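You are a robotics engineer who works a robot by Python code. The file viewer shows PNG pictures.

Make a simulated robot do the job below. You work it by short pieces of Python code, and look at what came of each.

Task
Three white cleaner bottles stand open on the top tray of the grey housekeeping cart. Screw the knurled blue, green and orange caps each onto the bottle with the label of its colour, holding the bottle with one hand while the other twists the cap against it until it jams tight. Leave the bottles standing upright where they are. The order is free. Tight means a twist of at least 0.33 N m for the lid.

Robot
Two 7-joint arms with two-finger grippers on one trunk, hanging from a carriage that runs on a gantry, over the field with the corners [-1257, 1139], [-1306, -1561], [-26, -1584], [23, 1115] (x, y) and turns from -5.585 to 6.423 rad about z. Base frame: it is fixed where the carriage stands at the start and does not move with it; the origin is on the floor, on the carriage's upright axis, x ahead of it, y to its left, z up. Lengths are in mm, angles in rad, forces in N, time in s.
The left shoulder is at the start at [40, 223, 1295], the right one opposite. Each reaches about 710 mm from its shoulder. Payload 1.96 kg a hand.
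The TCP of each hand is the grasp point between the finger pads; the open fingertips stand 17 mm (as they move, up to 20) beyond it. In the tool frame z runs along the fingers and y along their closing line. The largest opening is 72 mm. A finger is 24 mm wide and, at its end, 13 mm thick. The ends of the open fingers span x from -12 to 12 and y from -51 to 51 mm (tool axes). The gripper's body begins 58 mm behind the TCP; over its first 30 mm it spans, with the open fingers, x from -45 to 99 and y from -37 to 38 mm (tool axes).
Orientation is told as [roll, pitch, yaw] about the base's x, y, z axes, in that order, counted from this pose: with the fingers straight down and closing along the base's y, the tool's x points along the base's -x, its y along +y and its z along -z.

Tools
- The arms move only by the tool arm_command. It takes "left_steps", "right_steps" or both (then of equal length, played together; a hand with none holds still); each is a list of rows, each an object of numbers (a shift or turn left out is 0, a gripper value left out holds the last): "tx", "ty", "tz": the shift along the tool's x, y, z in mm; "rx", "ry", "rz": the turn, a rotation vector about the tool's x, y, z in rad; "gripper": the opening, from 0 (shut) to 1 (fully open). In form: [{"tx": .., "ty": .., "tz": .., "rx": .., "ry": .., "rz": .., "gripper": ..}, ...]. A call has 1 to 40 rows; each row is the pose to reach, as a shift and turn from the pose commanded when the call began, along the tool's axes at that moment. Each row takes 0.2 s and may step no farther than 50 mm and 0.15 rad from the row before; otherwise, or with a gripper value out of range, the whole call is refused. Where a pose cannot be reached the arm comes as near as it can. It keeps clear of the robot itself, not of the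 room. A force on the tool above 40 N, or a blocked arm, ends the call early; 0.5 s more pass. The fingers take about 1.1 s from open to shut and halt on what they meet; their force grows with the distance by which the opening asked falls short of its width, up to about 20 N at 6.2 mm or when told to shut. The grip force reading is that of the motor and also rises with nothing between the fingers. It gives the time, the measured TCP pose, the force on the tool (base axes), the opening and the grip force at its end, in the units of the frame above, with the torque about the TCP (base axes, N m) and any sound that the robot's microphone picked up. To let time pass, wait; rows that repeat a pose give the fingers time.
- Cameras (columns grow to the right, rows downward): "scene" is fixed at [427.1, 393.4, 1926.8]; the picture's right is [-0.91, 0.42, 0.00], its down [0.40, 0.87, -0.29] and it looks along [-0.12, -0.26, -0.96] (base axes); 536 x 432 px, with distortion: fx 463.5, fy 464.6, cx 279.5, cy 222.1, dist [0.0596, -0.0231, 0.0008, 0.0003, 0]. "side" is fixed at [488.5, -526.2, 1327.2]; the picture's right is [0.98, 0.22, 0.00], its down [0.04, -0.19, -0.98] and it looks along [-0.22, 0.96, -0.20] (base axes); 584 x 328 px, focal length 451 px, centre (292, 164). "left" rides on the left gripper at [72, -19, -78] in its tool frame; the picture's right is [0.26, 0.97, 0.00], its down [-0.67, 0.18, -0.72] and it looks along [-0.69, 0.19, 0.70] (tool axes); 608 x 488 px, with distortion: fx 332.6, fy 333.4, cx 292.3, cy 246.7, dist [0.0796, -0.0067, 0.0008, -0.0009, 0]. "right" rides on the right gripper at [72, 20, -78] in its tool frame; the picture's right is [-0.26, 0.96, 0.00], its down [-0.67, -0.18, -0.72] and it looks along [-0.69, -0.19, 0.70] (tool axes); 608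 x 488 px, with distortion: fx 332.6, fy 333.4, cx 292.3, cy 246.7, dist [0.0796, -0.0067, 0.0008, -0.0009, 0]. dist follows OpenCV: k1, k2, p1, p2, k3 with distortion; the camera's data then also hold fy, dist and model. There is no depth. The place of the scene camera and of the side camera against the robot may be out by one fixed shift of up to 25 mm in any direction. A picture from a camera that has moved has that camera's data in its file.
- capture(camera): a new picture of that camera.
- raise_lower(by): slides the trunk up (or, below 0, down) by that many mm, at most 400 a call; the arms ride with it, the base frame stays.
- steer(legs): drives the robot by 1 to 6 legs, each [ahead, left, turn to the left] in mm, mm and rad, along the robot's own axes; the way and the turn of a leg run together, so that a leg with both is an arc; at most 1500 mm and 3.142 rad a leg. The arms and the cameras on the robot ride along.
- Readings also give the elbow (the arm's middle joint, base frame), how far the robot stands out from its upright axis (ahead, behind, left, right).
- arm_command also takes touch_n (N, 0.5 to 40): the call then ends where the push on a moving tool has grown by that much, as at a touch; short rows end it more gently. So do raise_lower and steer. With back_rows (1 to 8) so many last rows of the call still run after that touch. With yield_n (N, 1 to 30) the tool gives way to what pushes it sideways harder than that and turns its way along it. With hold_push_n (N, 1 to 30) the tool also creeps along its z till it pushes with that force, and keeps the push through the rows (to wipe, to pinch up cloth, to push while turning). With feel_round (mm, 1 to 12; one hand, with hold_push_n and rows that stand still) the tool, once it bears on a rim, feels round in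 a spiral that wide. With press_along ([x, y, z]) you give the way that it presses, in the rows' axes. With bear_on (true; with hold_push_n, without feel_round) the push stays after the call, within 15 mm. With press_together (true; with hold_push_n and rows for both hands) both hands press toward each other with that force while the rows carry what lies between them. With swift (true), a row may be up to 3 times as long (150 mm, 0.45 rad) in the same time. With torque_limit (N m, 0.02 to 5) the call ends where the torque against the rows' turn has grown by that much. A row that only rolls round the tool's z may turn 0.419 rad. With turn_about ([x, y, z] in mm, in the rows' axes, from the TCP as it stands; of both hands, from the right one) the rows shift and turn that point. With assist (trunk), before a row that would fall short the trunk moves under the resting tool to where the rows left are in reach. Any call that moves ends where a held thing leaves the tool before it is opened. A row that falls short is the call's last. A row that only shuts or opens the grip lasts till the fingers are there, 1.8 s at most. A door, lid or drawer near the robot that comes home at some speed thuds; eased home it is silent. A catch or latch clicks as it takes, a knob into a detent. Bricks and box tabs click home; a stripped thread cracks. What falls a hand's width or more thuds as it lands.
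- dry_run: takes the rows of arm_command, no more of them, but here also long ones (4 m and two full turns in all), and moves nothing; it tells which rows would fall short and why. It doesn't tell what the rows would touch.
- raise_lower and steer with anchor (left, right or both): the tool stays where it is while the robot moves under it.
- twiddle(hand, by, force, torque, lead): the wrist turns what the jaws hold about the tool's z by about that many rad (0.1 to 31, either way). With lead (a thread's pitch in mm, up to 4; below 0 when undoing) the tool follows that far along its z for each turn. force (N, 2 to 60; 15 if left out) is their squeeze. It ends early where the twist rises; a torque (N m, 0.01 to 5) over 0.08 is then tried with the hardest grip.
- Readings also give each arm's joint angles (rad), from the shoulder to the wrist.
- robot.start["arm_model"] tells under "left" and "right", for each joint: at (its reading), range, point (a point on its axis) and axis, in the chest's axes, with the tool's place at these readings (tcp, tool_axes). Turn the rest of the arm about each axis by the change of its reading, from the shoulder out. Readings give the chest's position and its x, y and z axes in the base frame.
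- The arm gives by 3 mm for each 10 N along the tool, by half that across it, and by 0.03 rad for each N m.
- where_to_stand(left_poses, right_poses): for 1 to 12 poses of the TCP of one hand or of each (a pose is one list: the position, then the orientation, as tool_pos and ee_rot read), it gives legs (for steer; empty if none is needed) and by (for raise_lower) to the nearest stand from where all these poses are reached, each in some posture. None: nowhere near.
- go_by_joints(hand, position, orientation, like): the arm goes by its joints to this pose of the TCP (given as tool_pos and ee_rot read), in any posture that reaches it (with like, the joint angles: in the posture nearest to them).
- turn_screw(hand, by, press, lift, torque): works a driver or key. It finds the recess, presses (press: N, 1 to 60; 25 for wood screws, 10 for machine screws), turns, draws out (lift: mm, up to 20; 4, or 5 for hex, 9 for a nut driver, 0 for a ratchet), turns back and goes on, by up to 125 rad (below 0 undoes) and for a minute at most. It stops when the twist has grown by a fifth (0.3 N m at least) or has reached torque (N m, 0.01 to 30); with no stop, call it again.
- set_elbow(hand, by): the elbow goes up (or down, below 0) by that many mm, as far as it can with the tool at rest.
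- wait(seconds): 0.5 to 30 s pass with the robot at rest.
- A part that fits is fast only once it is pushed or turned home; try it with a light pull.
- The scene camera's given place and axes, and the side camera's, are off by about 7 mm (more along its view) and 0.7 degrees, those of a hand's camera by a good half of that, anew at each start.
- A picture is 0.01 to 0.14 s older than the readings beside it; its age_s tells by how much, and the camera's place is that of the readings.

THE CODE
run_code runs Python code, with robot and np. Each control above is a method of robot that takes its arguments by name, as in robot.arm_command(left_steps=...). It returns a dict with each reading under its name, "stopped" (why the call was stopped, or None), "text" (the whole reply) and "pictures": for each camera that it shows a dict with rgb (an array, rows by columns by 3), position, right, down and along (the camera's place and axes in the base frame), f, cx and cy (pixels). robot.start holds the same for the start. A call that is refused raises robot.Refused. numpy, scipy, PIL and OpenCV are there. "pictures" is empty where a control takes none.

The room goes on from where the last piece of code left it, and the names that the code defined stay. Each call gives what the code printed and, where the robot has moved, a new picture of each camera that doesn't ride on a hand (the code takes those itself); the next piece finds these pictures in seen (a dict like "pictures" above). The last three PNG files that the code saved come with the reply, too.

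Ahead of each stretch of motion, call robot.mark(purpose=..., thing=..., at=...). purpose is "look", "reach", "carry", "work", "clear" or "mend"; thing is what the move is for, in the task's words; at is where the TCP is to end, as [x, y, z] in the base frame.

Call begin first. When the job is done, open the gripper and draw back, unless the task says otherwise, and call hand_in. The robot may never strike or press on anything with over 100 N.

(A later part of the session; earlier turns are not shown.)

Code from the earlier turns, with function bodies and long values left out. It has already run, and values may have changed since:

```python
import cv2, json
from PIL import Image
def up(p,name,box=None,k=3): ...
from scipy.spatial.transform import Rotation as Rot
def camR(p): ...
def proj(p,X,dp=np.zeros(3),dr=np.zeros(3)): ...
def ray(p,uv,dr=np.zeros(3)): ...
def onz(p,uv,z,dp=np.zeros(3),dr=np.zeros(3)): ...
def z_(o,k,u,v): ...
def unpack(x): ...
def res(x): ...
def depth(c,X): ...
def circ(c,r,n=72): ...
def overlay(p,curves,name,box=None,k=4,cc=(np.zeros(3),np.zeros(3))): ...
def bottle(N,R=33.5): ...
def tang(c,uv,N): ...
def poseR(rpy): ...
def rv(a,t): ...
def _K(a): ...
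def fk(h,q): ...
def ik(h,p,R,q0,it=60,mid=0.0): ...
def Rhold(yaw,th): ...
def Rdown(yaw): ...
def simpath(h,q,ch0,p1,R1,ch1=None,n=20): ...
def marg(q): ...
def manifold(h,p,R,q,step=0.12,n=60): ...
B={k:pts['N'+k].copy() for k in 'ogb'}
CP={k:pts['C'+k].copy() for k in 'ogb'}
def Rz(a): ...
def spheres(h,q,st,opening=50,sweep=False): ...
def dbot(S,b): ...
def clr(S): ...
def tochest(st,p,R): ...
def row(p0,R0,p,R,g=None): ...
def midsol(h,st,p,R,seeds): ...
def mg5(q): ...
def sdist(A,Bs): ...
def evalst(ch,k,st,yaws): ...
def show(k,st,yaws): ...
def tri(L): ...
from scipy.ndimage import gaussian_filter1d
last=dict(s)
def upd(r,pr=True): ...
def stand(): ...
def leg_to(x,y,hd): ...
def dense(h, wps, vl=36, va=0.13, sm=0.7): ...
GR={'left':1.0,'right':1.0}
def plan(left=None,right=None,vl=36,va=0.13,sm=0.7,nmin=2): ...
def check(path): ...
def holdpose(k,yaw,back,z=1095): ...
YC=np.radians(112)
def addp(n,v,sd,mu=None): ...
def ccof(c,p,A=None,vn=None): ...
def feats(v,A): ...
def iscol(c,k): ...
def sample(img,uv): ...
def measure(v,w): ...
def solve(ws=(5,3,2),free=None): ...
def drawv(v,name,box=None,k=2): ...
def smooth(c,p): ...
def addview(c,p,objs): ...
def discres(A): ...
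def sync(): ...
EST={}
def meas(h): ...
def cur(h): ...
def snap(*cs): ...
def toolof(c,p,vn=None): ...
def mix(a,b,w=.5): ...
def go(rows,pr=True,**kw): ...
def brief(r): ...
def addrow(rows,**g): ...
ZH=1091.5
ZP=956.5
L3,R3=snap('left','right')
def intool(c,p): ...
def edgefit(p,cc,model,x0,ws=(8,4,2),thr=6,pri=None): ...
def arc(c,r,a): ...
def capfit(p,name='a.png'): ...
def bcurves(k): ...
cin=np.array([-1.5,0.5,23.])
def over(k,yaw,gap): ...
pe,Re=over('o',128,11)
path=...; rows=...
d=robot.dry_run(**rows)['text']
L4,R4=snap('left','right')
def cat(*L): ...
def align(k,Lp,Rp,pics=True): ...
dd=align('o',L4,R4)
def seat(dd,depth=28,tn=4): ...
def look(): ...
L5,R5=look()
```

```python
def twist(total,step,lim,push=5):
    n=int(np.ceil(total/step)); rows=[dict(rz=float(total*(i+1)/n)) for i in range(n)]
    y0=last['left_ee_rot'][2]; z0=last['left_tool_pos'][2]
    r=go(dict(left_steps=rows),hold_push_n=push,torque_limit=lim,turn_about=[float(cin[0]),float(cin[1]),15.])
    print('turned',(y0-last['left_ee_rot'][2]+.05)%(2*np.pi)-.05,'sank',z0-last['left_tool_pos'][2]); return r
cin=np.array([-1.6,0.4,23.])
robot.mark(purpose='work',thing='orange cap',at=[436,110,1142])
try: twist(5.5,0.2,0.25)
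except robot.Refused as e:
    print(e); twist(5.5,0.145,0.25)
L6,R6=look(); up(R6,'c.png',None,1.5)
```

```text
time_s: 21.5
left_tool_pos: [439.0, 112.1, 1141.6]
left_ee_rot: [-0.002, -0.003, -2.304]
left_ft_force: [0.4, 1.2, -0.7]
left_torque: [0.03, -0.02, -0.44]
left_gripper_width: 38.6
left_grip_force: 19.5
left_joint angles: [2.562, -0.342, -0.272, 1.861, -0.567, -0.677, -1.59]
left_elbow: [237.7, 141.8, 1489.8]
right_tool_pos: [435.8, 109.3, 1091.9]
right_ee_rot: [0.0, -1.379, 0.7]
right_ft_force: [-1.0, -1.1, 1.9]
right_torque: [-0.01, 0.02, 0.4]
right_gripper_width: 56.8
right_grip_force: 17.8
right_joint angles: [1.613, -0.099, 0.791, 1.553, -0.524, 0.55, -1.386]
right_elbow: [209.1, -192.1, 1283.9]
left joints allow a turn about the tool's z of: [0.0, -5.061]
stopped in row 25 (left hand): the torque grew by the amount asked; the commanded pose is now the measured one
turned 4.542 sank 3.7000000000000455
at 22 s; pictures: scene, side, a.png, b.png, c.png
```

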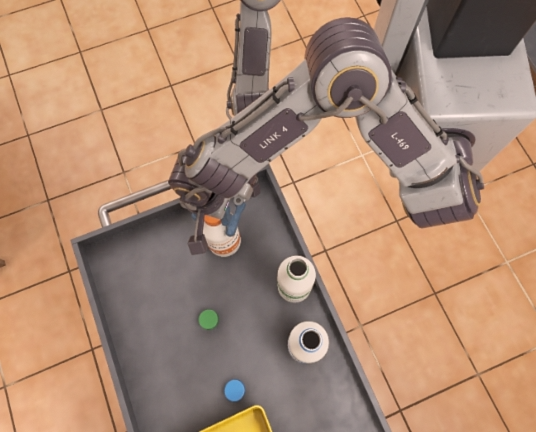

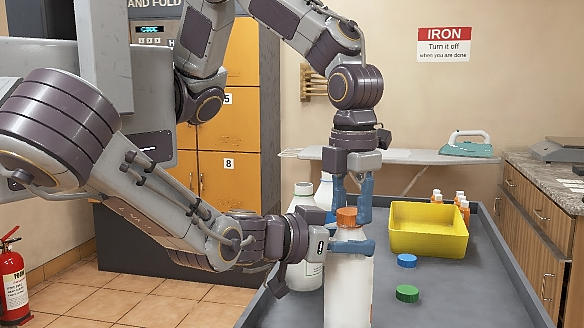

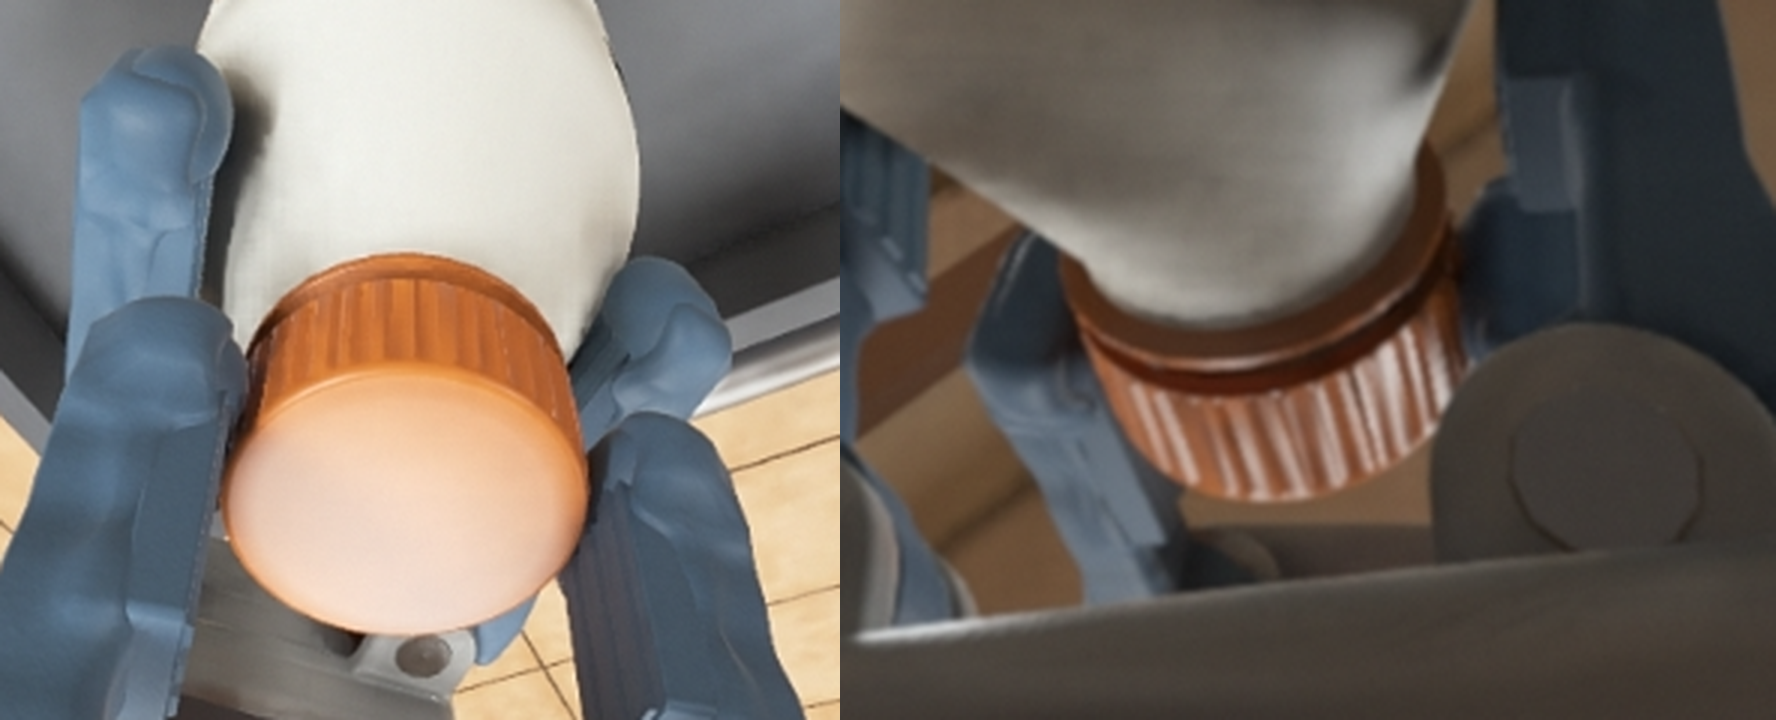

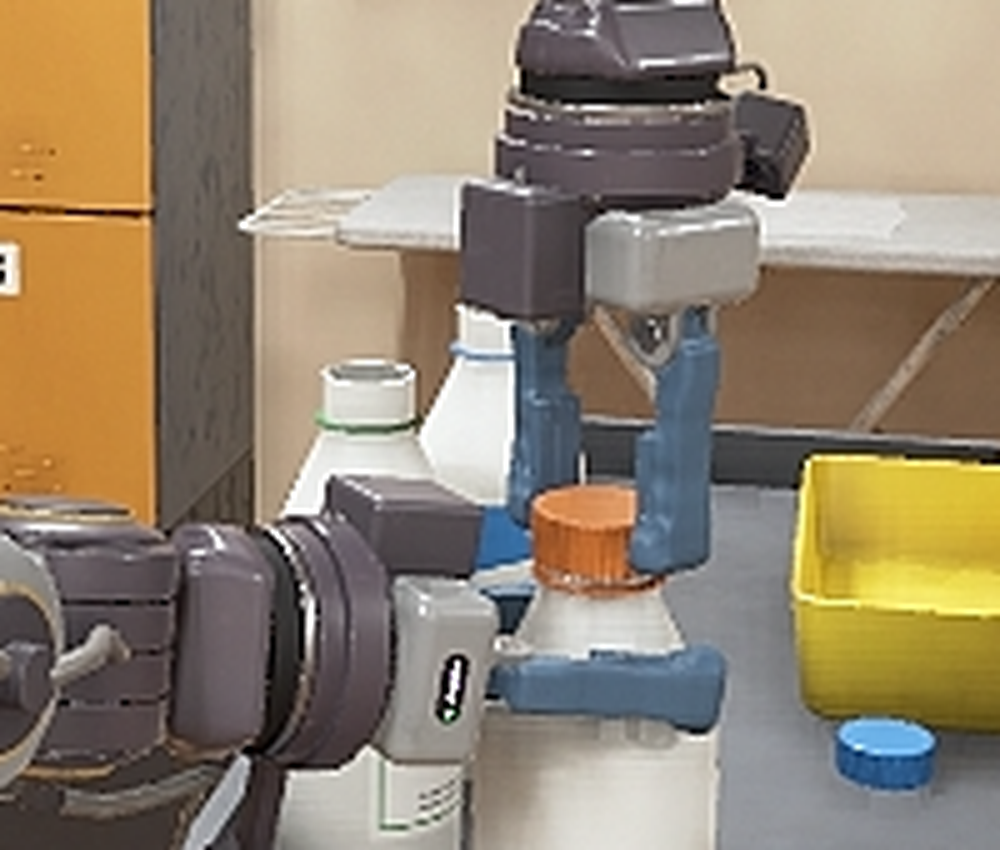

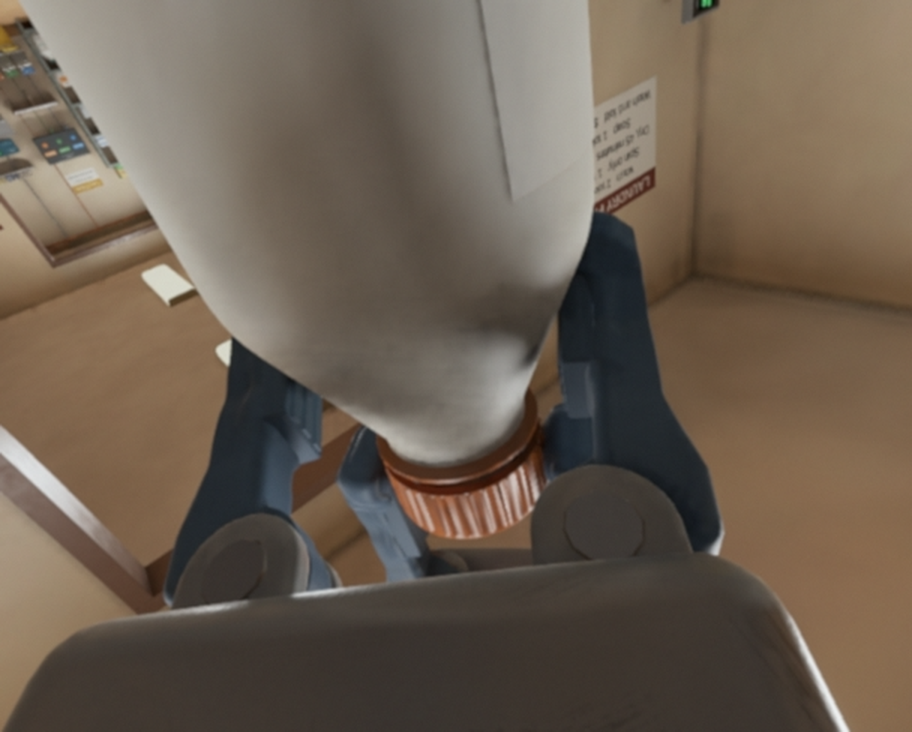

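```python
qa=[1.607,-0.103,0.789,1.548,-0.525,0.552,-1.389]; qb=last['right_joint angles']
a=fk('right',qa); b=fk('right',qb); print(b[0]-a[0],Rot.from_matrix(b[1]@a[1].T).as_rotvec())
print(Rot.from_matrix(camR(R6).T@camR(R5)).as_rotvec())
# far background shift in right camera
def shift(a,b,box):
    A=cv2.cvtColor(a['rgb'],cv2.COLOR_RGB2GRAY).astype(np.float32); Bq=cv2.cvtColor(b['rgb'],cv2.COLOR_RGB2GRAY).astype(np.float32)
    x0,y0,x1,y1=box; W=np.array([[1,0,x0],[0,1,y0]],np.float32)
    _,W=cv2.findTransformECC(A[y0:y1,x0:x1],Bq,W,cv2.MOTION_TRANSLATION); return W[:,2]-[x0,y0]
sft=shift(R5,R6,(402,55,445,135)); d0=ray(R5,(423,95)); d1=ray(R5,np.array((423,95))+sft); print(sft,'hand yaw change',np.arctan2(d0[1],d0[0])-np.arctan2(d1[1],d1[0]))
def unroll(p):
    q,cc=intool('left',p); a=np.radians(np.arange(-70,40,.1)); o=[]
    for z in np.arange(8,22,.1): o.append(sample(p['rgb'].astype(float),proj(q,arc([-1.7,.9,z],20,a)[0],*cc)))
    return np.array(o).astype(np.uint8)
Image.fromarray(np.vstack([unroll(L4),unroll(L5),unroll(L6)])).save('a.png')
print(robot.dry_run(left_steps=[dict(rz=0.03*i) for i in range(1,20)])['text'])
```

```text
[ 0.528 -0.614  2.147] [0.002 0.001 0.001]
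[0.    0.004 0.   ]
[-0.561  0.017] hand yaw change 0.0013320878514860857
every row is in reach
at 22 s; pictures: scene, side, a.png
```

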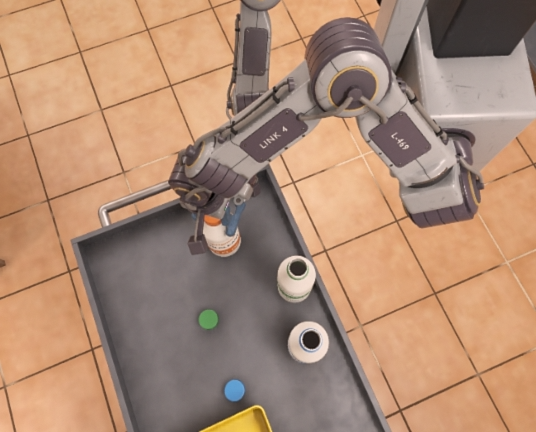

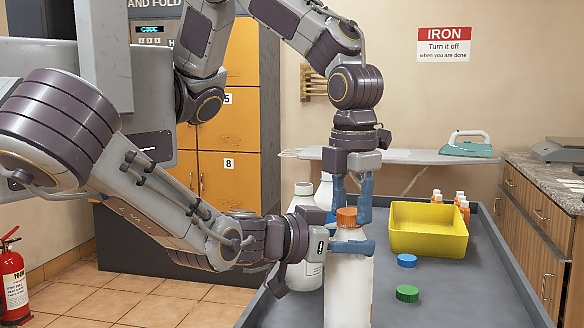

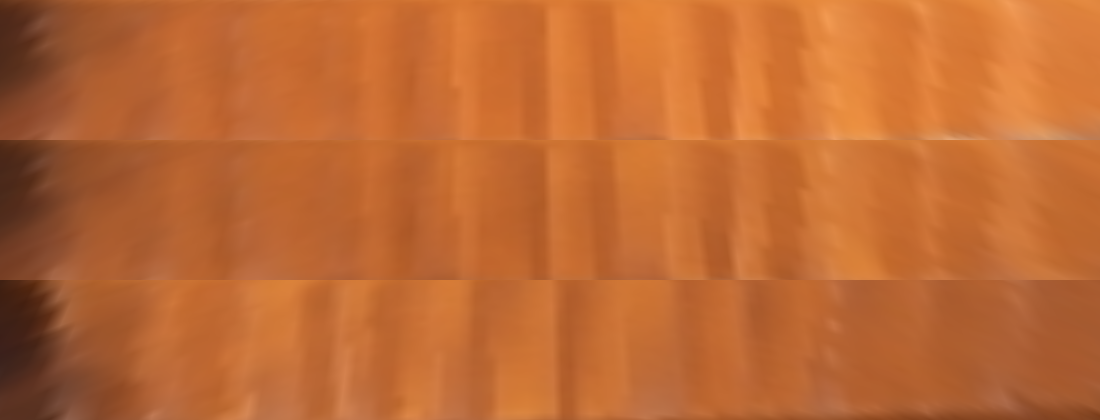

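```python
robot.mark(purpose='work',thing='orange cap',at=[438,111,1142])
r=go(dict(left_steps=[dict(rz=0.02*i,tz=0.15*i) for i in range(1,6)]),torque_limit=1.25)
L7,R7=look()
```

```text
time_s: 23.1
left_tool_pos: [439.3, 111.6, 1141.5]
left_ee_rot: [-0.003, 0.0, -2.366]
left_ft_force: [1.8, 0.7, 0.2]
left_torque: [0.02, -0.08, 0.44]
left_gripper_width: 38.6
left_grip_force: 19.2
left_joint angles: [2.585, -0.258, -0.162, 1.868, -0.4, -0.702, -1.717]
left_elbow: [241.5, 160.0, 1494.1]
right_tool_pos: [435.9, 108.8, 1092.3]
right_ee_rot: [0.0, -1.378, 0.674]
right_ft_force: [-1.6, -0.5, 4.2]
right_torque: [-0.02, 0.06, -0.37]
right_gripper_width: 56.5
right_grip_force: 16.6
right_joint angles: [1.609, -0.103, 0.798, 1.562, -0.517, 0.585, -1.388]
right_elbow: [209.8, -189.6, 1280.4]
left joints allow a turn about the tool's z of: [0.524, -5.236]
at 23 s; pictures: scene, side, a.png, b.png
```

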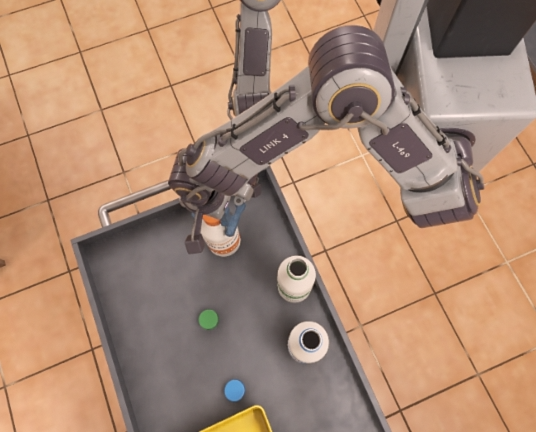

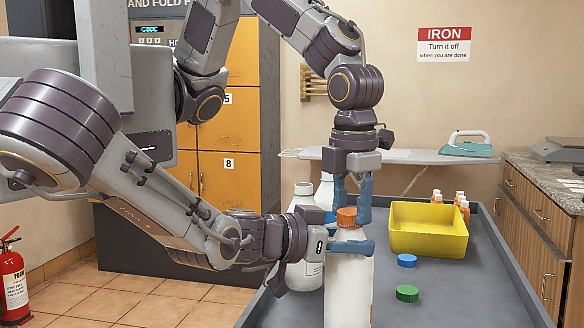

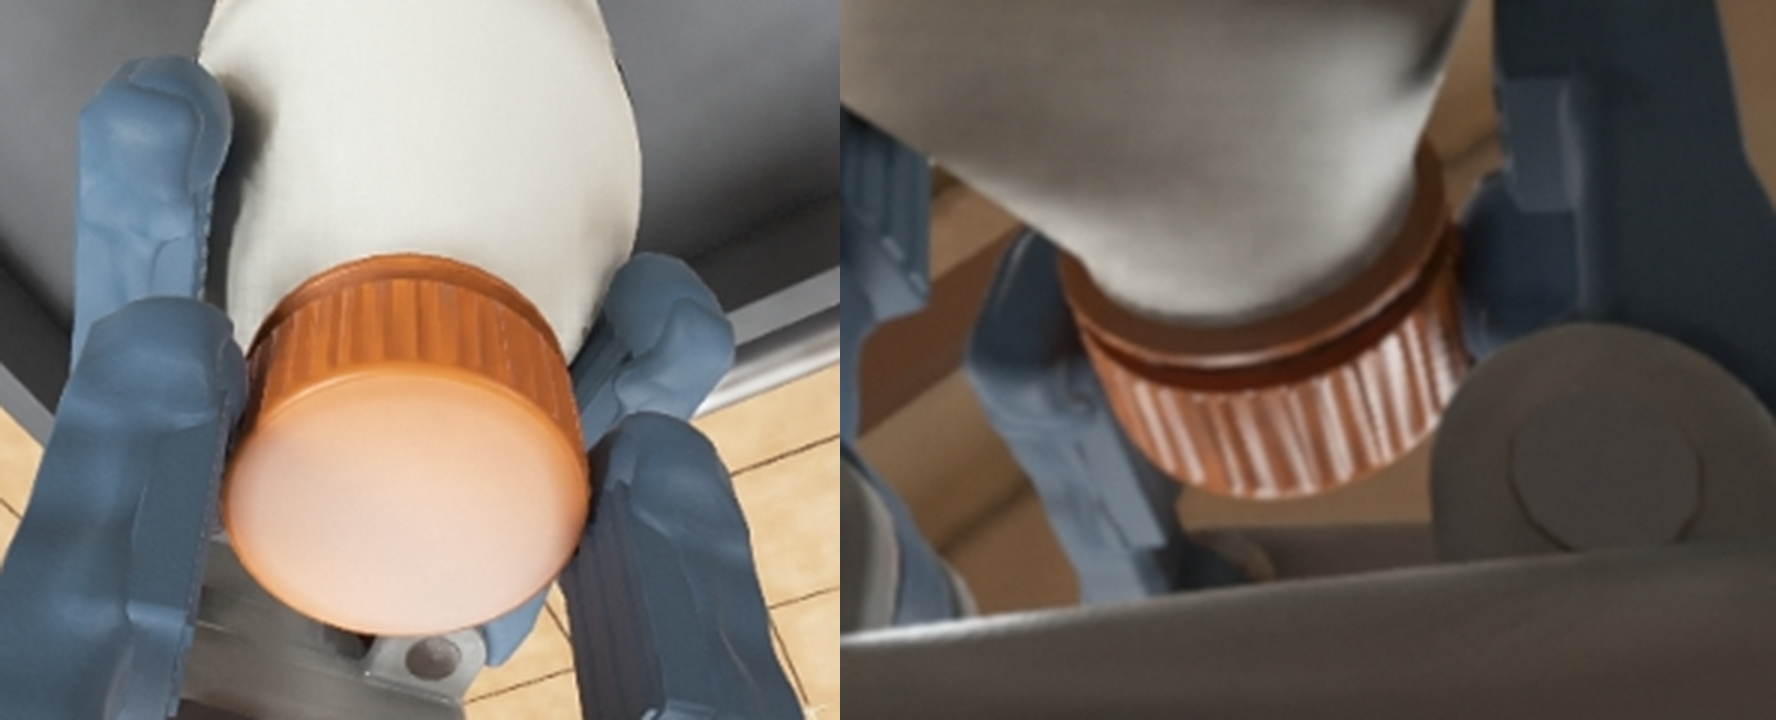

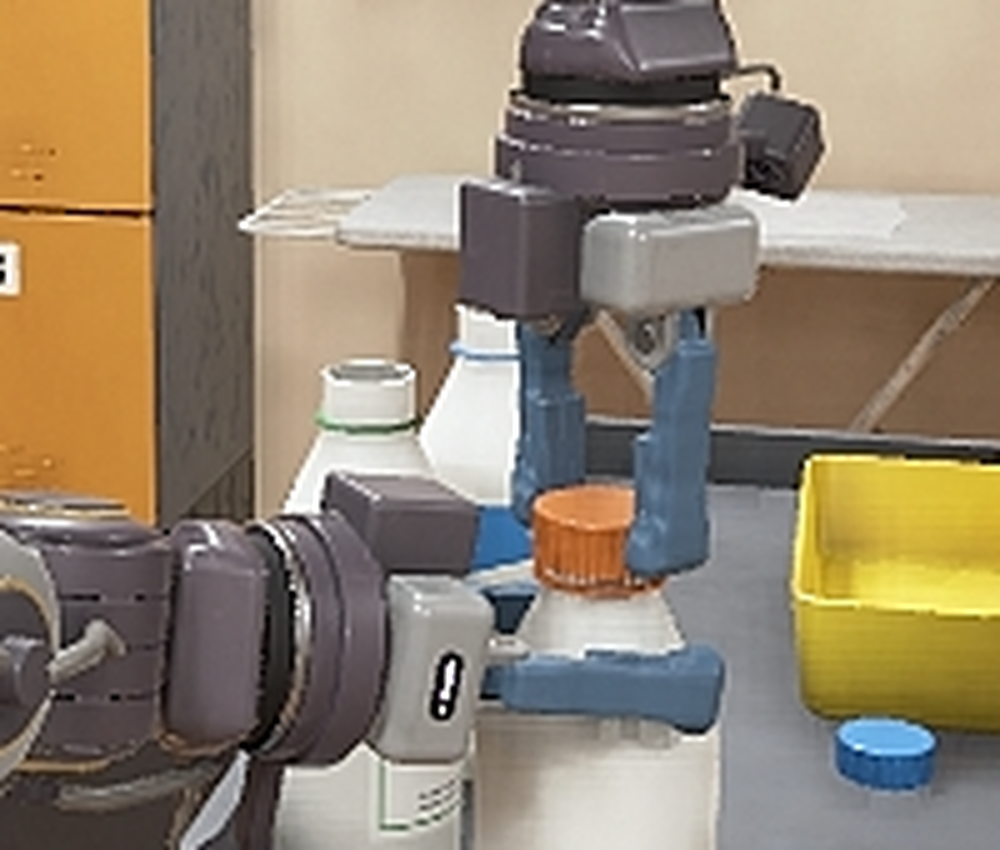

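```python
def grab(p,box,k): 
    im=Image.fromarray(p['rgb']).crop(box); return np.array(im.resize((int(im.width*k),int(im.height*k)),Image.BICUBIC))
Image.fromarray(np.hstack([grab(p,(300,0,410,200),4) for p in (R3,R5,R6,R7)])).save('a.png')
for p in (R3,R5,R6,R7):
    g=p['rgb'].astype(float); o=[]
    for x0,x1 in ((20,60),(305,350),(380,405)):
        d=np.linalg.norm(gaussian_filter1d(g[39:42].mean(0),1,axis=0,order=1),axis=1); j=x0+np.argmax(d[x0:x1]); o.append(j+.5*(d[j-1]-d[j+1])/(d[j-1]-2*d[j]+d[j+1]))
    print(np.array(o))
```

```text
[ 36.658 323.184 394.73 ]
[ 36.976 323.39  394.826]
[ 36.946 326.513 393.617]
[ 36.261 328.137 392.957]
at 23 s; pictures: a.png
```

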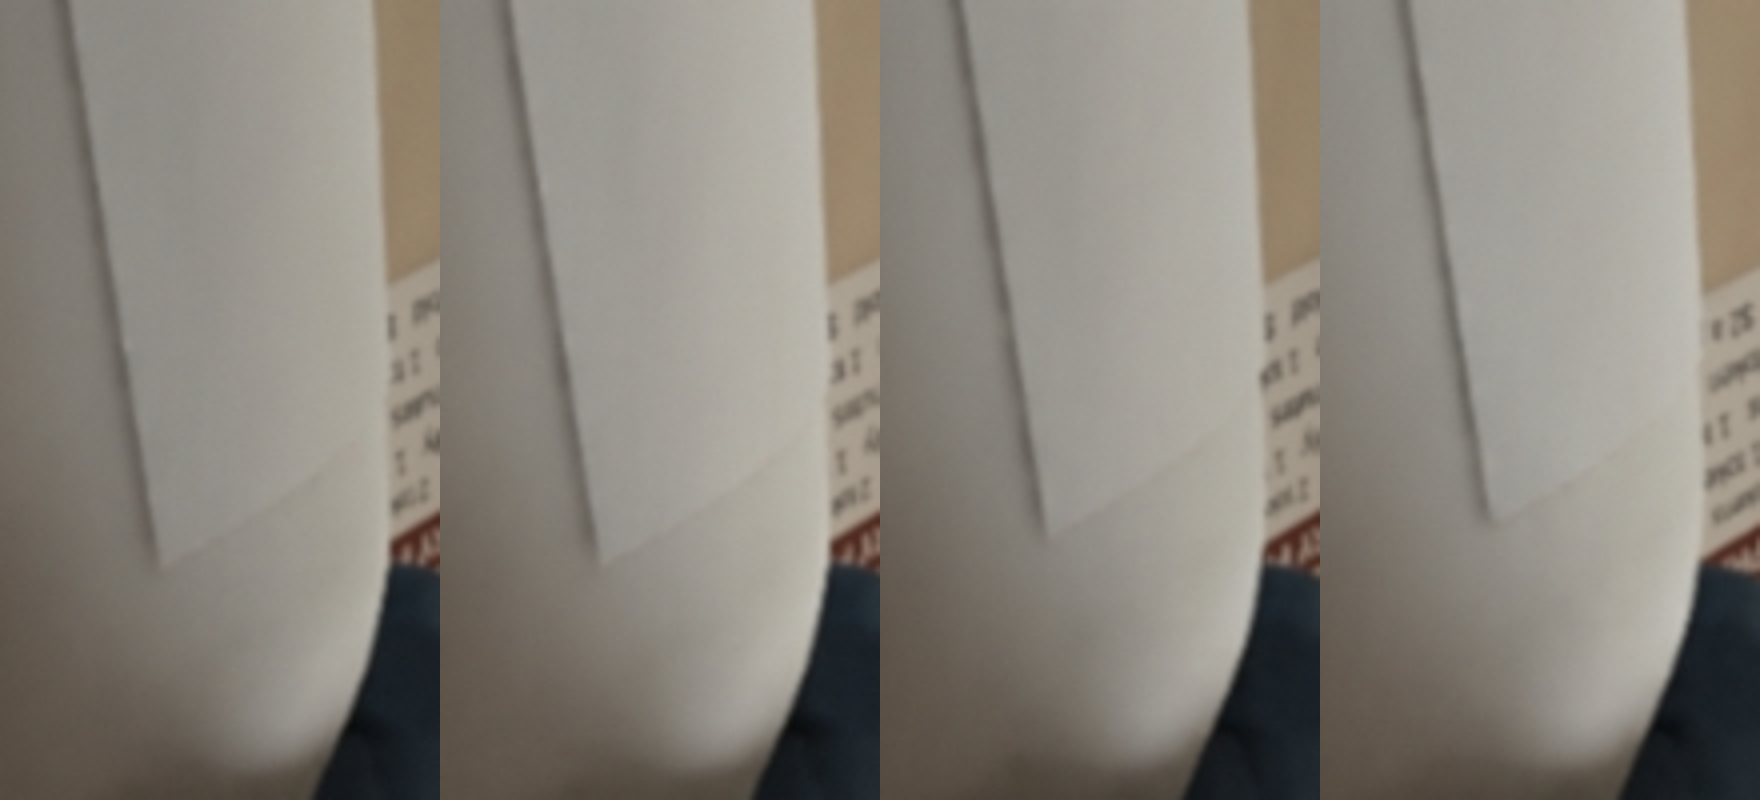

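```python
def release(k,hyaw,nxt,nyaw,nst,midyaw):
    st=stand(); dv=np.r_[np.array(nst[:2])-st[:2],0]
    for h in GR: EST[h]=meas(h)
    robot.mark(purpose='clear',thing={'o':'orange','g':'green','b':'blue'}[k]+' cap and bottle',at=list(map(float,np.r_[CP[nxt][:2],1200]-dv)))
    go(dict(left_steps=[dict(gripper=0.72),dict()],right_steps=[dict(),dict(gripper=1.0)]),pr=False)
    for h in GR: EST[h]=meas(h)
    print(last['left_gripper_width'],last['right_gripper_width'],last['stopped'])
    assert last['left_gripper_width']>46 and last['right_gripper_width']>68
    pl,Rl=cur('left'); y0=last['left_ee_rot'][2]
    pp,Rp=holdpose(nxt,nyaw,85,ZH)
    rows,path=plan(left=[(pl+[0,0,45],Rl),(np.r_[CP[nxt][:2],1200]-dv,Rdown(midyaw),0.8)],right=[holdpose(k,hyaw,75,ZH),(pp-dv,Rp)],va=0.14)
    check(path); d=robot.dry_run(**rows)['text']; print(d); assert 'every row' in d
    go(rows)
show('g',[-22,255,1295,-0.386],(40,))
release('o',40,'g',40,(-22,255),-0.1)
```

```text
g 0.49 [ -22.     255.    1295.      -0.386] 0.51 75.0 | 0.39 | 40.0 0.58 118.0 66.0 [ 1.33  0.2   1.02  1.93 -0.59  0.62 -1.97]
51.4 71.2 None
ikerr 0.0 clr L,R,LR [51. 19. 64.] {'left': array([ 2.311,  0.011,  0.154,  1.134,  0.31 , -1.166,  0.096]), 'right': array([ 1.605,  0.193,  0.547,  2.256, -1.12 ,  0.688, -2.114])}
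every row is in reach
time_s: 29.0
left_tool_pos: [551.6, 86.5, 1200.5]
left_ee_rot: [0.001, 0.005, -0.1]
left_ft_force: [-0.3, -0.1, -0.6]
left_torque: [0.0, -0.03, 0.04]
left_gripper_width: 57.8
left_grip_force: 0.0
left_joint angles: [2.302, 0.016, 0.173, 1.114, 0.368, -1.178, 0.051]
left_elbow: [315.5, 198.4, 1447.4]
right_tool_pos: [294.9, 41.4, 1107.8]
right_ee_rot: [0.0, -1.378, 0.697]
right_ft_force: [0.3, 0.4, -0.1]
right_torque: [0.02, -0.03, -0.02]
right_gripper_width: 71.2
right_grip_force: 0.0
right_joint angles: [1.623, 0.183, 0.539, 2.255, -1.117, 0.695, -2.093]
right_elbow: [178.4, -265.8, 1283.4]
left joints allow a turn about the tool's z of: [4.538, -3.84]
right joints allow a turn about the tool's z of: [5.236, -0.873]
at 29 s; pictures: scene, side
```

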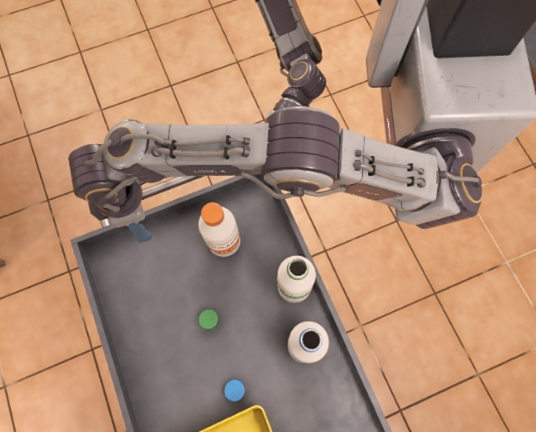

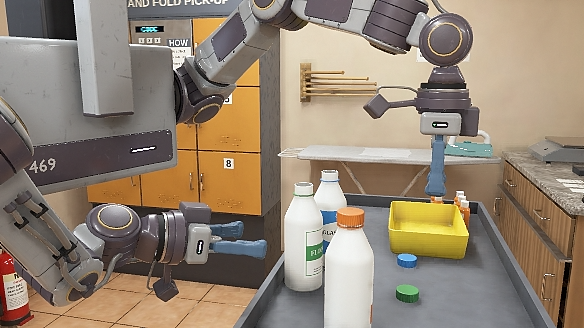

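```python
def drive(x,y,hd):
    r=upd(robot.steer(legs=[leg_to(x,y,hd)]),False); print(r['stopped'],stand())
    Lp,Rp=snap('left','right')
    EST['left']=toolof('left',Lp); EST['right']=toolof('right',Rp); return Lp,Rp
robot.mark(purpose='reach',thing='green cap and green bottle',at=[530,255,ZP])
L8,R8=drive(-22,255,-0.386)
v1=addview('left',L8,['Cg','Cb']); v2=addview('right',R8,['Bg'])
solve((5,2)); sync()
drawv(v1,'a.png',k=1.5); drawv(v2,'b.png',k=1.5)
for h,v in (('left',v1),('right',v2)): print(h,meas(h)[0],EST[h][0],toolof(h,v['p'],v['n'])[0])
```

```text
None [ -22.1    251.9   1294.9     -0.387]
Bo [436.781 110.514] [0.337 0.359]
Co [527.348 105.559] [0.372 0.403]
Bg [336.693 264.34 ] [0.379 0.349]
Cg [530.251 255.396] [0.399 0.383]
Bb [367.966 384.385] [0.453 0.399]
Cb [533.271 405.175] [0.504 0.533]
zn [1133.45] [1.032]
rn [17.197] [0.126]
rb [36.225] [0.154]
rc [27.013] [0.112]
sl [0.475] [0.006]
zc [950.646] [1.285]
rk [19.678] [0.062]
mscene [-2.977  4.007 -8.974 -0.007  0.003  0.008] [3.971 4.41  2.569 0.005 0.004 0.003]
escene [0.174] [0.266]
mside [ 5.633 -6.531 -1.295  0.002  0.001  0.002] [1.588 1.777 2.39  0.002 0.002 0.002]
eside [-0.069] [0.126]
mleft [-2.01  -2.835  6.035 -0.005 -0.004  0.008] [0.391 0.856 0.79  0.001 0.001 0.001]
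eleft [-0.175] [0.184]
mright [ 1.381  3.548 -0.659  0.004 -0.004  0.003] [0.4   0.971 0.767 0.002 0.001 0.002]
eright [0.182] [0.189]
disc [  8.108  25.52  -50.017] [1.1   0.436 1.108]
[('scene', 97, 0.09), ('side', 179, 0.14), ('left', 113, 0.13), ('right', 76, 0.13), ('left', 114, 0.09), ('right', 29, 0.19), ('left', 71, 0.19), ('right', 35, 0.1), ('left', 49, 0.04), ('right', 34, 0.12)]
left [ 529.9  254.1 1200.9] [ 530.489  253.583 1199.999] [ 530.33   253.317 1199.898]
right [ 273.1  206.7 1106.9] [ 272.884  206.586 1106.933] [ 272.359  207.11  1107.195]
at 31 s; pictures: scene, side, a.png, b.png
```

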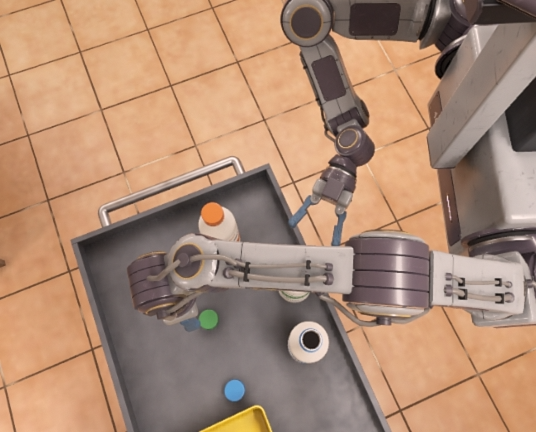

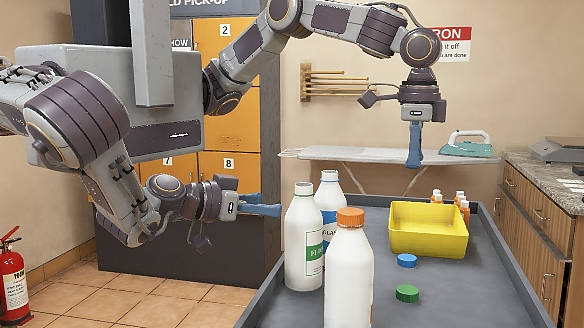

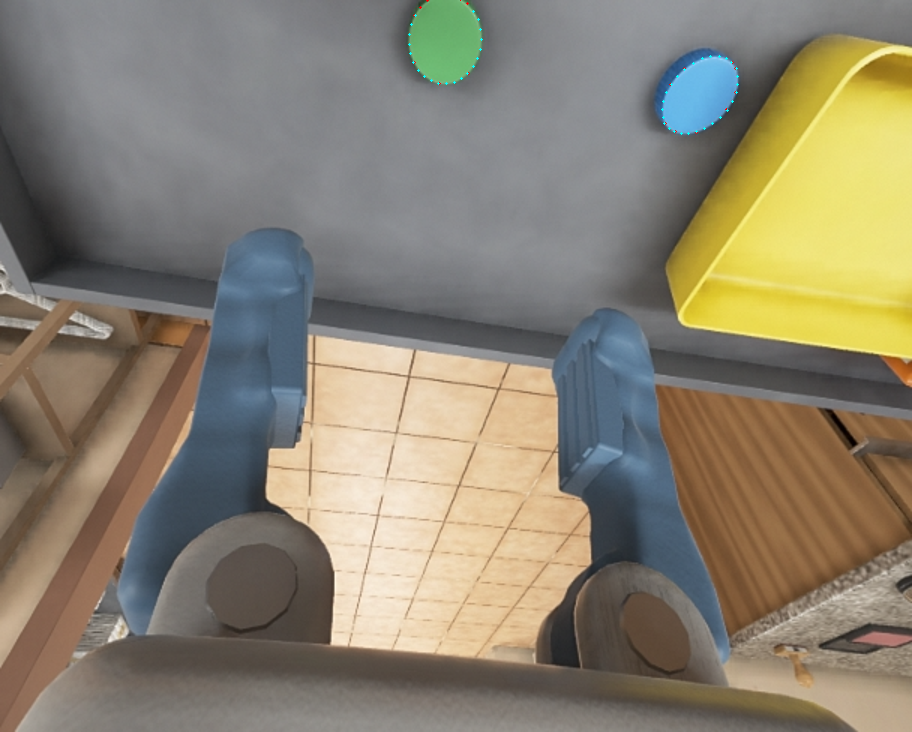

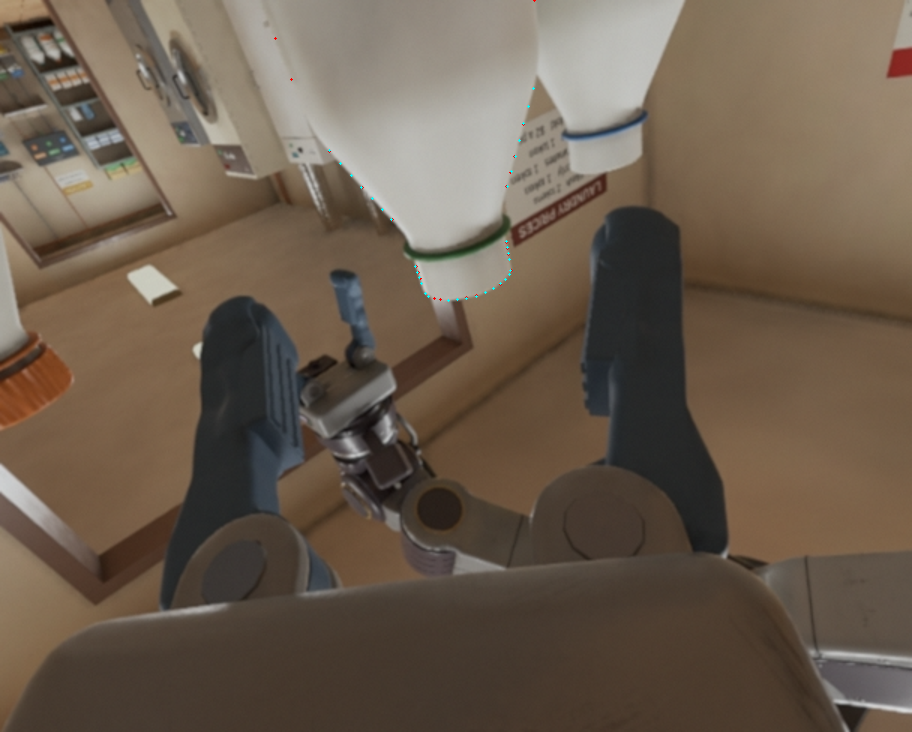

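```python
ZH=1090.
def take(k,cyaw,hyaw,name):
    R=Rdown(np.radians(cyaw))
    rows,path=plan(left=[([*CP[k][:2],1005],R),([*CP[k][:2],ZP],R)],right=[holdpose(k,hyaw,55,ZH),holdpose(k,hyaw,0.5,ZH)],vl=22,va=0.135,sm=0.9)
    check(path); addrow(rows); addrow(rows,left=0,right=0)
    d=robot.dry_run(**rows)['text']; print(d); assert 'every row' in d
    robot.mark(purpose='reach',thing=f'{name} cap and {name} bottle',at=[float(CP[k][0]),float(CP[k][1]),ZP])
    go(rows)
    Lp,Rp=snap('left','right'); c=capfit(Lp); overlay(Rp,bcurves(k),'b.png',None,1.5,ccof('right',Rp)); return Lp,Rp,c
for h,v in (('left',v1),('right',v2)): EST[h]=toolof(h,v['p'],v['n'])
L9,R9,cin=take('g',80,40,'green')
```

```text
ikerr 0.0 clr L,R,LR [ 49.  17. 127.] {'left': array([ 1.631,  0.105,  0.52 ,  0.824,  0.702, -0.683,  1.223]), 'right': array([ 1.609, -0.019,  0.698,  1.899, -0.789,  0.736, -1.686])}
every row is in reach
time_s: 35.4
left_tool_pos: [530.0, 256.4, 958.0]
left_ee_rot: [0.003, 0.003, 1.396]
left_ft_force: [-0.1, -0.1, -0.5]
left_mean force: [-0.22, -0.16, -0.01]
left_torque: [0.0, -0.01, 0.02]
left_gripper_width: 39.3
left_grip_force: 19.7
left_joint angles: [1.634, 0.103, 0.513, 0.824, 0.696, -0.693, 1.225]
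left_elbow: [348.4, 361.4, 1287.7]
right_tool_pos: [337.3, 265.6, 1089.2]
right_ee_rot: [-0.003, -1.378, 0.701]
right_ft_force: [0.6, 0.8, -0.1]
right_mean force: [0.12, 0.01, 0.12]
right_torque: [0.01, 0.04, -0.04]
right_gripper_width: 61.0
right_grip_force: 19.4
right_joint angles: [1.616, -0.024, 0.698, 1.894, -0.777, 0.737, -1.669]
right_elbow: [180.8, -46.2, 1286.1]
left joints allow a turn about the tool's z of: [5.934, -2.269]
right joints allow a turn about the tool's z of: [5.934, -1.745]
cap top in tool [-0.515 -0.272  7.094] 0.2795316326198275 85
bottom [22.325] 0.18057161736718302
at 35 s; pictures: scene, side, a.png, b.png
```

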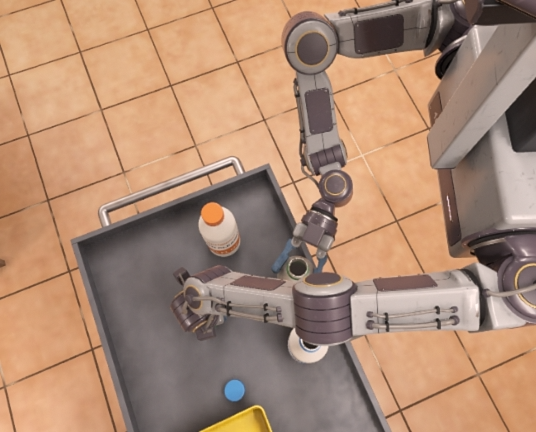

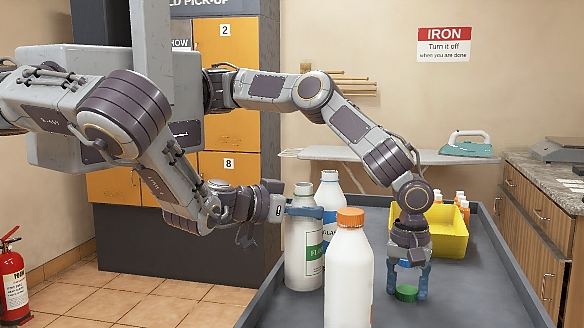

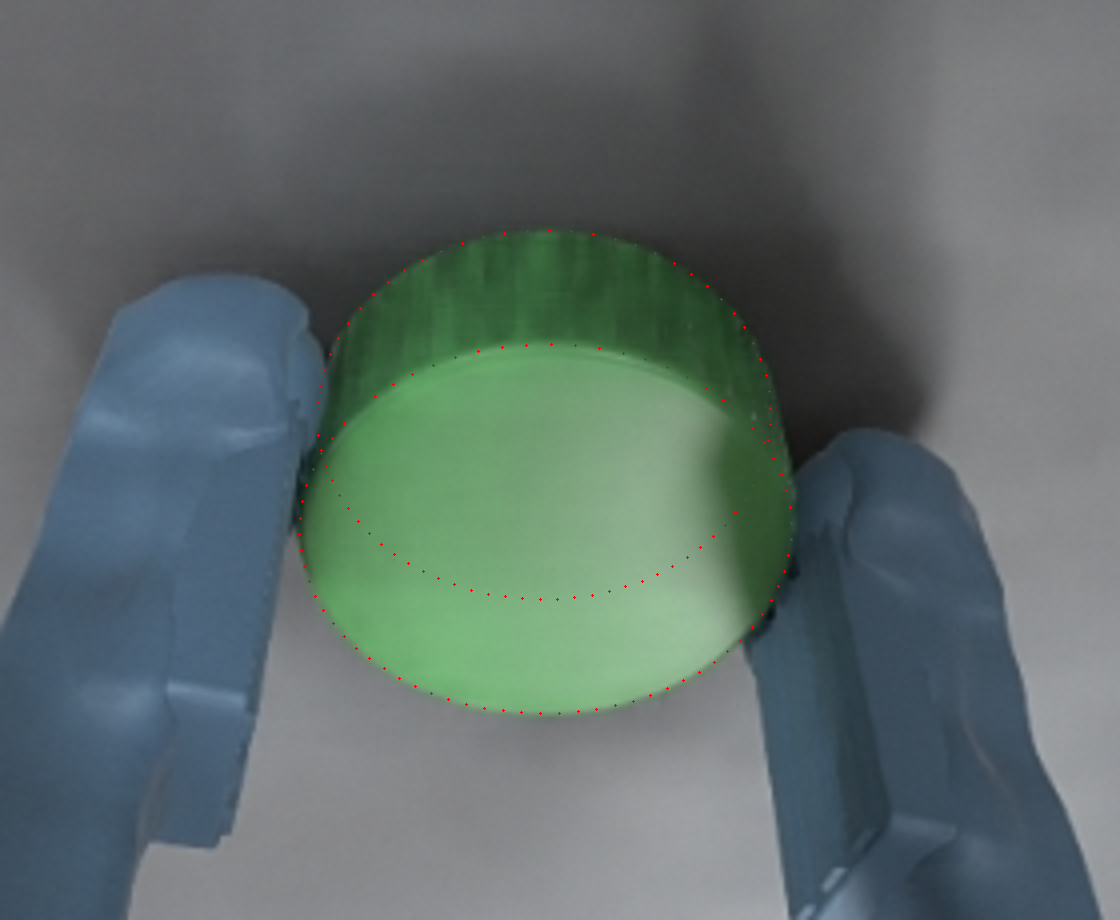

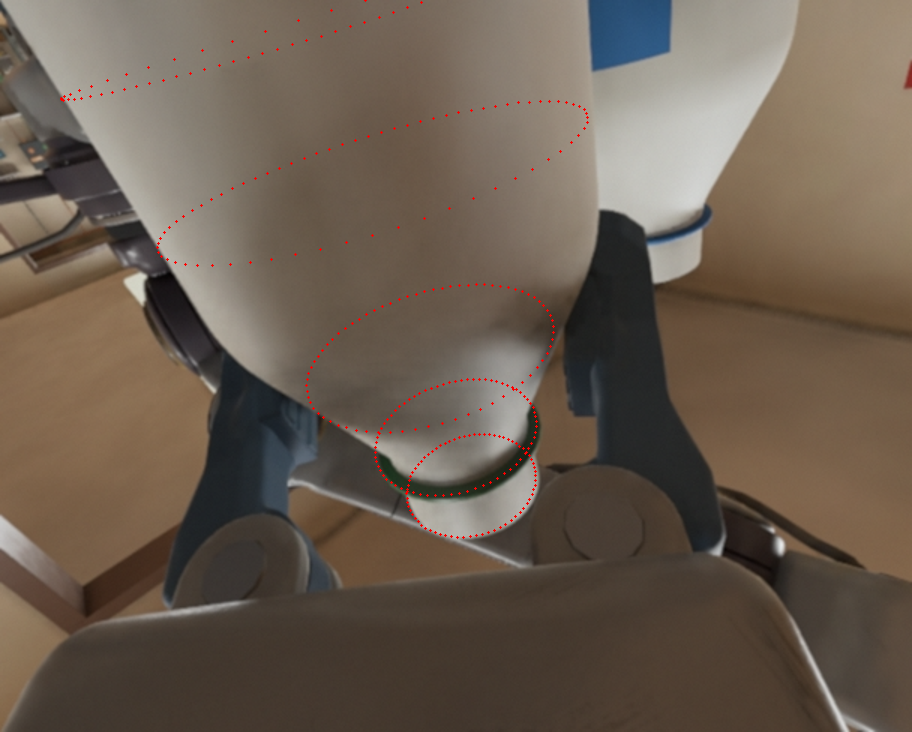

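```python
def carry(k,y0,y1,name):
    pe,Re=over(k,y1,11); c=CP[k]; u=(c-pe)*[1,1,0]; u/=np.linalg.norm(u); Ry=lambda f:Rdown(np.radians(y0+(y1-y0)*f))
    rows,path=plan(left=[([*c[:2],1020],Ry(0)),(np.r_[c[:2],1150]-u*45,Ry(.5)),(pe+u*80+[0,0,28],Ry(.85)),(pe+u*8+[0,0,20],Re),(pe,Re)],vl=34,sm=0.8)
    check(path); n=len(rows['left_steps']); p0,R0=cur('right')
    rows['right_steps']=[row(p0,R0,p0-[0,0,1.3*(i+1)/n],R0) for i in range(n)]
    d=robot.dry_run(**rows)['text']; print(d); assert 'every row' in d
    robot.mark(purpose='carry',thing=name+' cap',at=[float(B[k][0]),float(B[k][1]),1145.])
    go(rows); return snap('left','right')
L10,R10=carry('g',80,122,'green')
dd=align('g',L10,R10)
print(robot.dry_run(left_steps=[dict(tz=24)]+[dict(tz=24,rz=0.2*i) for i in range(1,29)])['text'])
```

```text
ikerr 0.0 clr L,R,LR [58. 17. 70.] {'left': array([ 2.315,  0.527,  1.119,  2.084,  1.215, -0.527,  2.452]), 'right': array([ 1.616, -0.024,  0.698,  1.894, -0.777,  0.737, -1.669])}
every row is in reach
time_s: 38.6
left_tool_pos: [335.6, 263.7, 1167.9]
left_ee_rot: [0.0, 0.002, 2.128]
left_ft_force: [0.5, -1.1, 0.3]
left_torque: [0.0, 0.01, -0.02]
left_gripper_width: 39.3
left_grip_force: 20.3
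left_joint angles: [2.367, 0.504, 1.058, 2.1, 1.147, -0.545, 2.477]
left_elbow: [301.1, 471.3, 1457.2]
right_tool_pos: [337.3, 265.6, 1089.3]
right_ee_rot: [-0.003, -1.378, 0.702]
right_ft_force: [-0.3, -0.6, -0.2]
right_torque: [0.0, 0.04, 0.01]
right_gripper_width: 61.0
right_grip_force: 19.5
right_joint angles: [1.616, -0.024, 0.696, 1.892, -0.777, 0.735, -1.669]
right_elbow: [180.8, -46.2, 1286.1]
left joints allow a turn about the tool's z of: [5.585, -0.524]
right joints allow a turn about the tool's z of: [5.934, -1.745]
left neck [ 0.035  1.33  17.033] 0.01 cap [ 0.003 -0.884 19.865] 0.1 gap 9.3
right neck [-0.542  0.964 17.326] 0.17 cap [ 0.324  0.348 17.941] 0.61 gap 10.9
cap at [ 335.967  264.093 1145.009] shift needed [0.067 0.884] [np.float64(0.7013952332630684), np.float64(-0.7581834521366445)]
every row is in reach
at 39 s; pictures: scene, side, a.png, b.png
```

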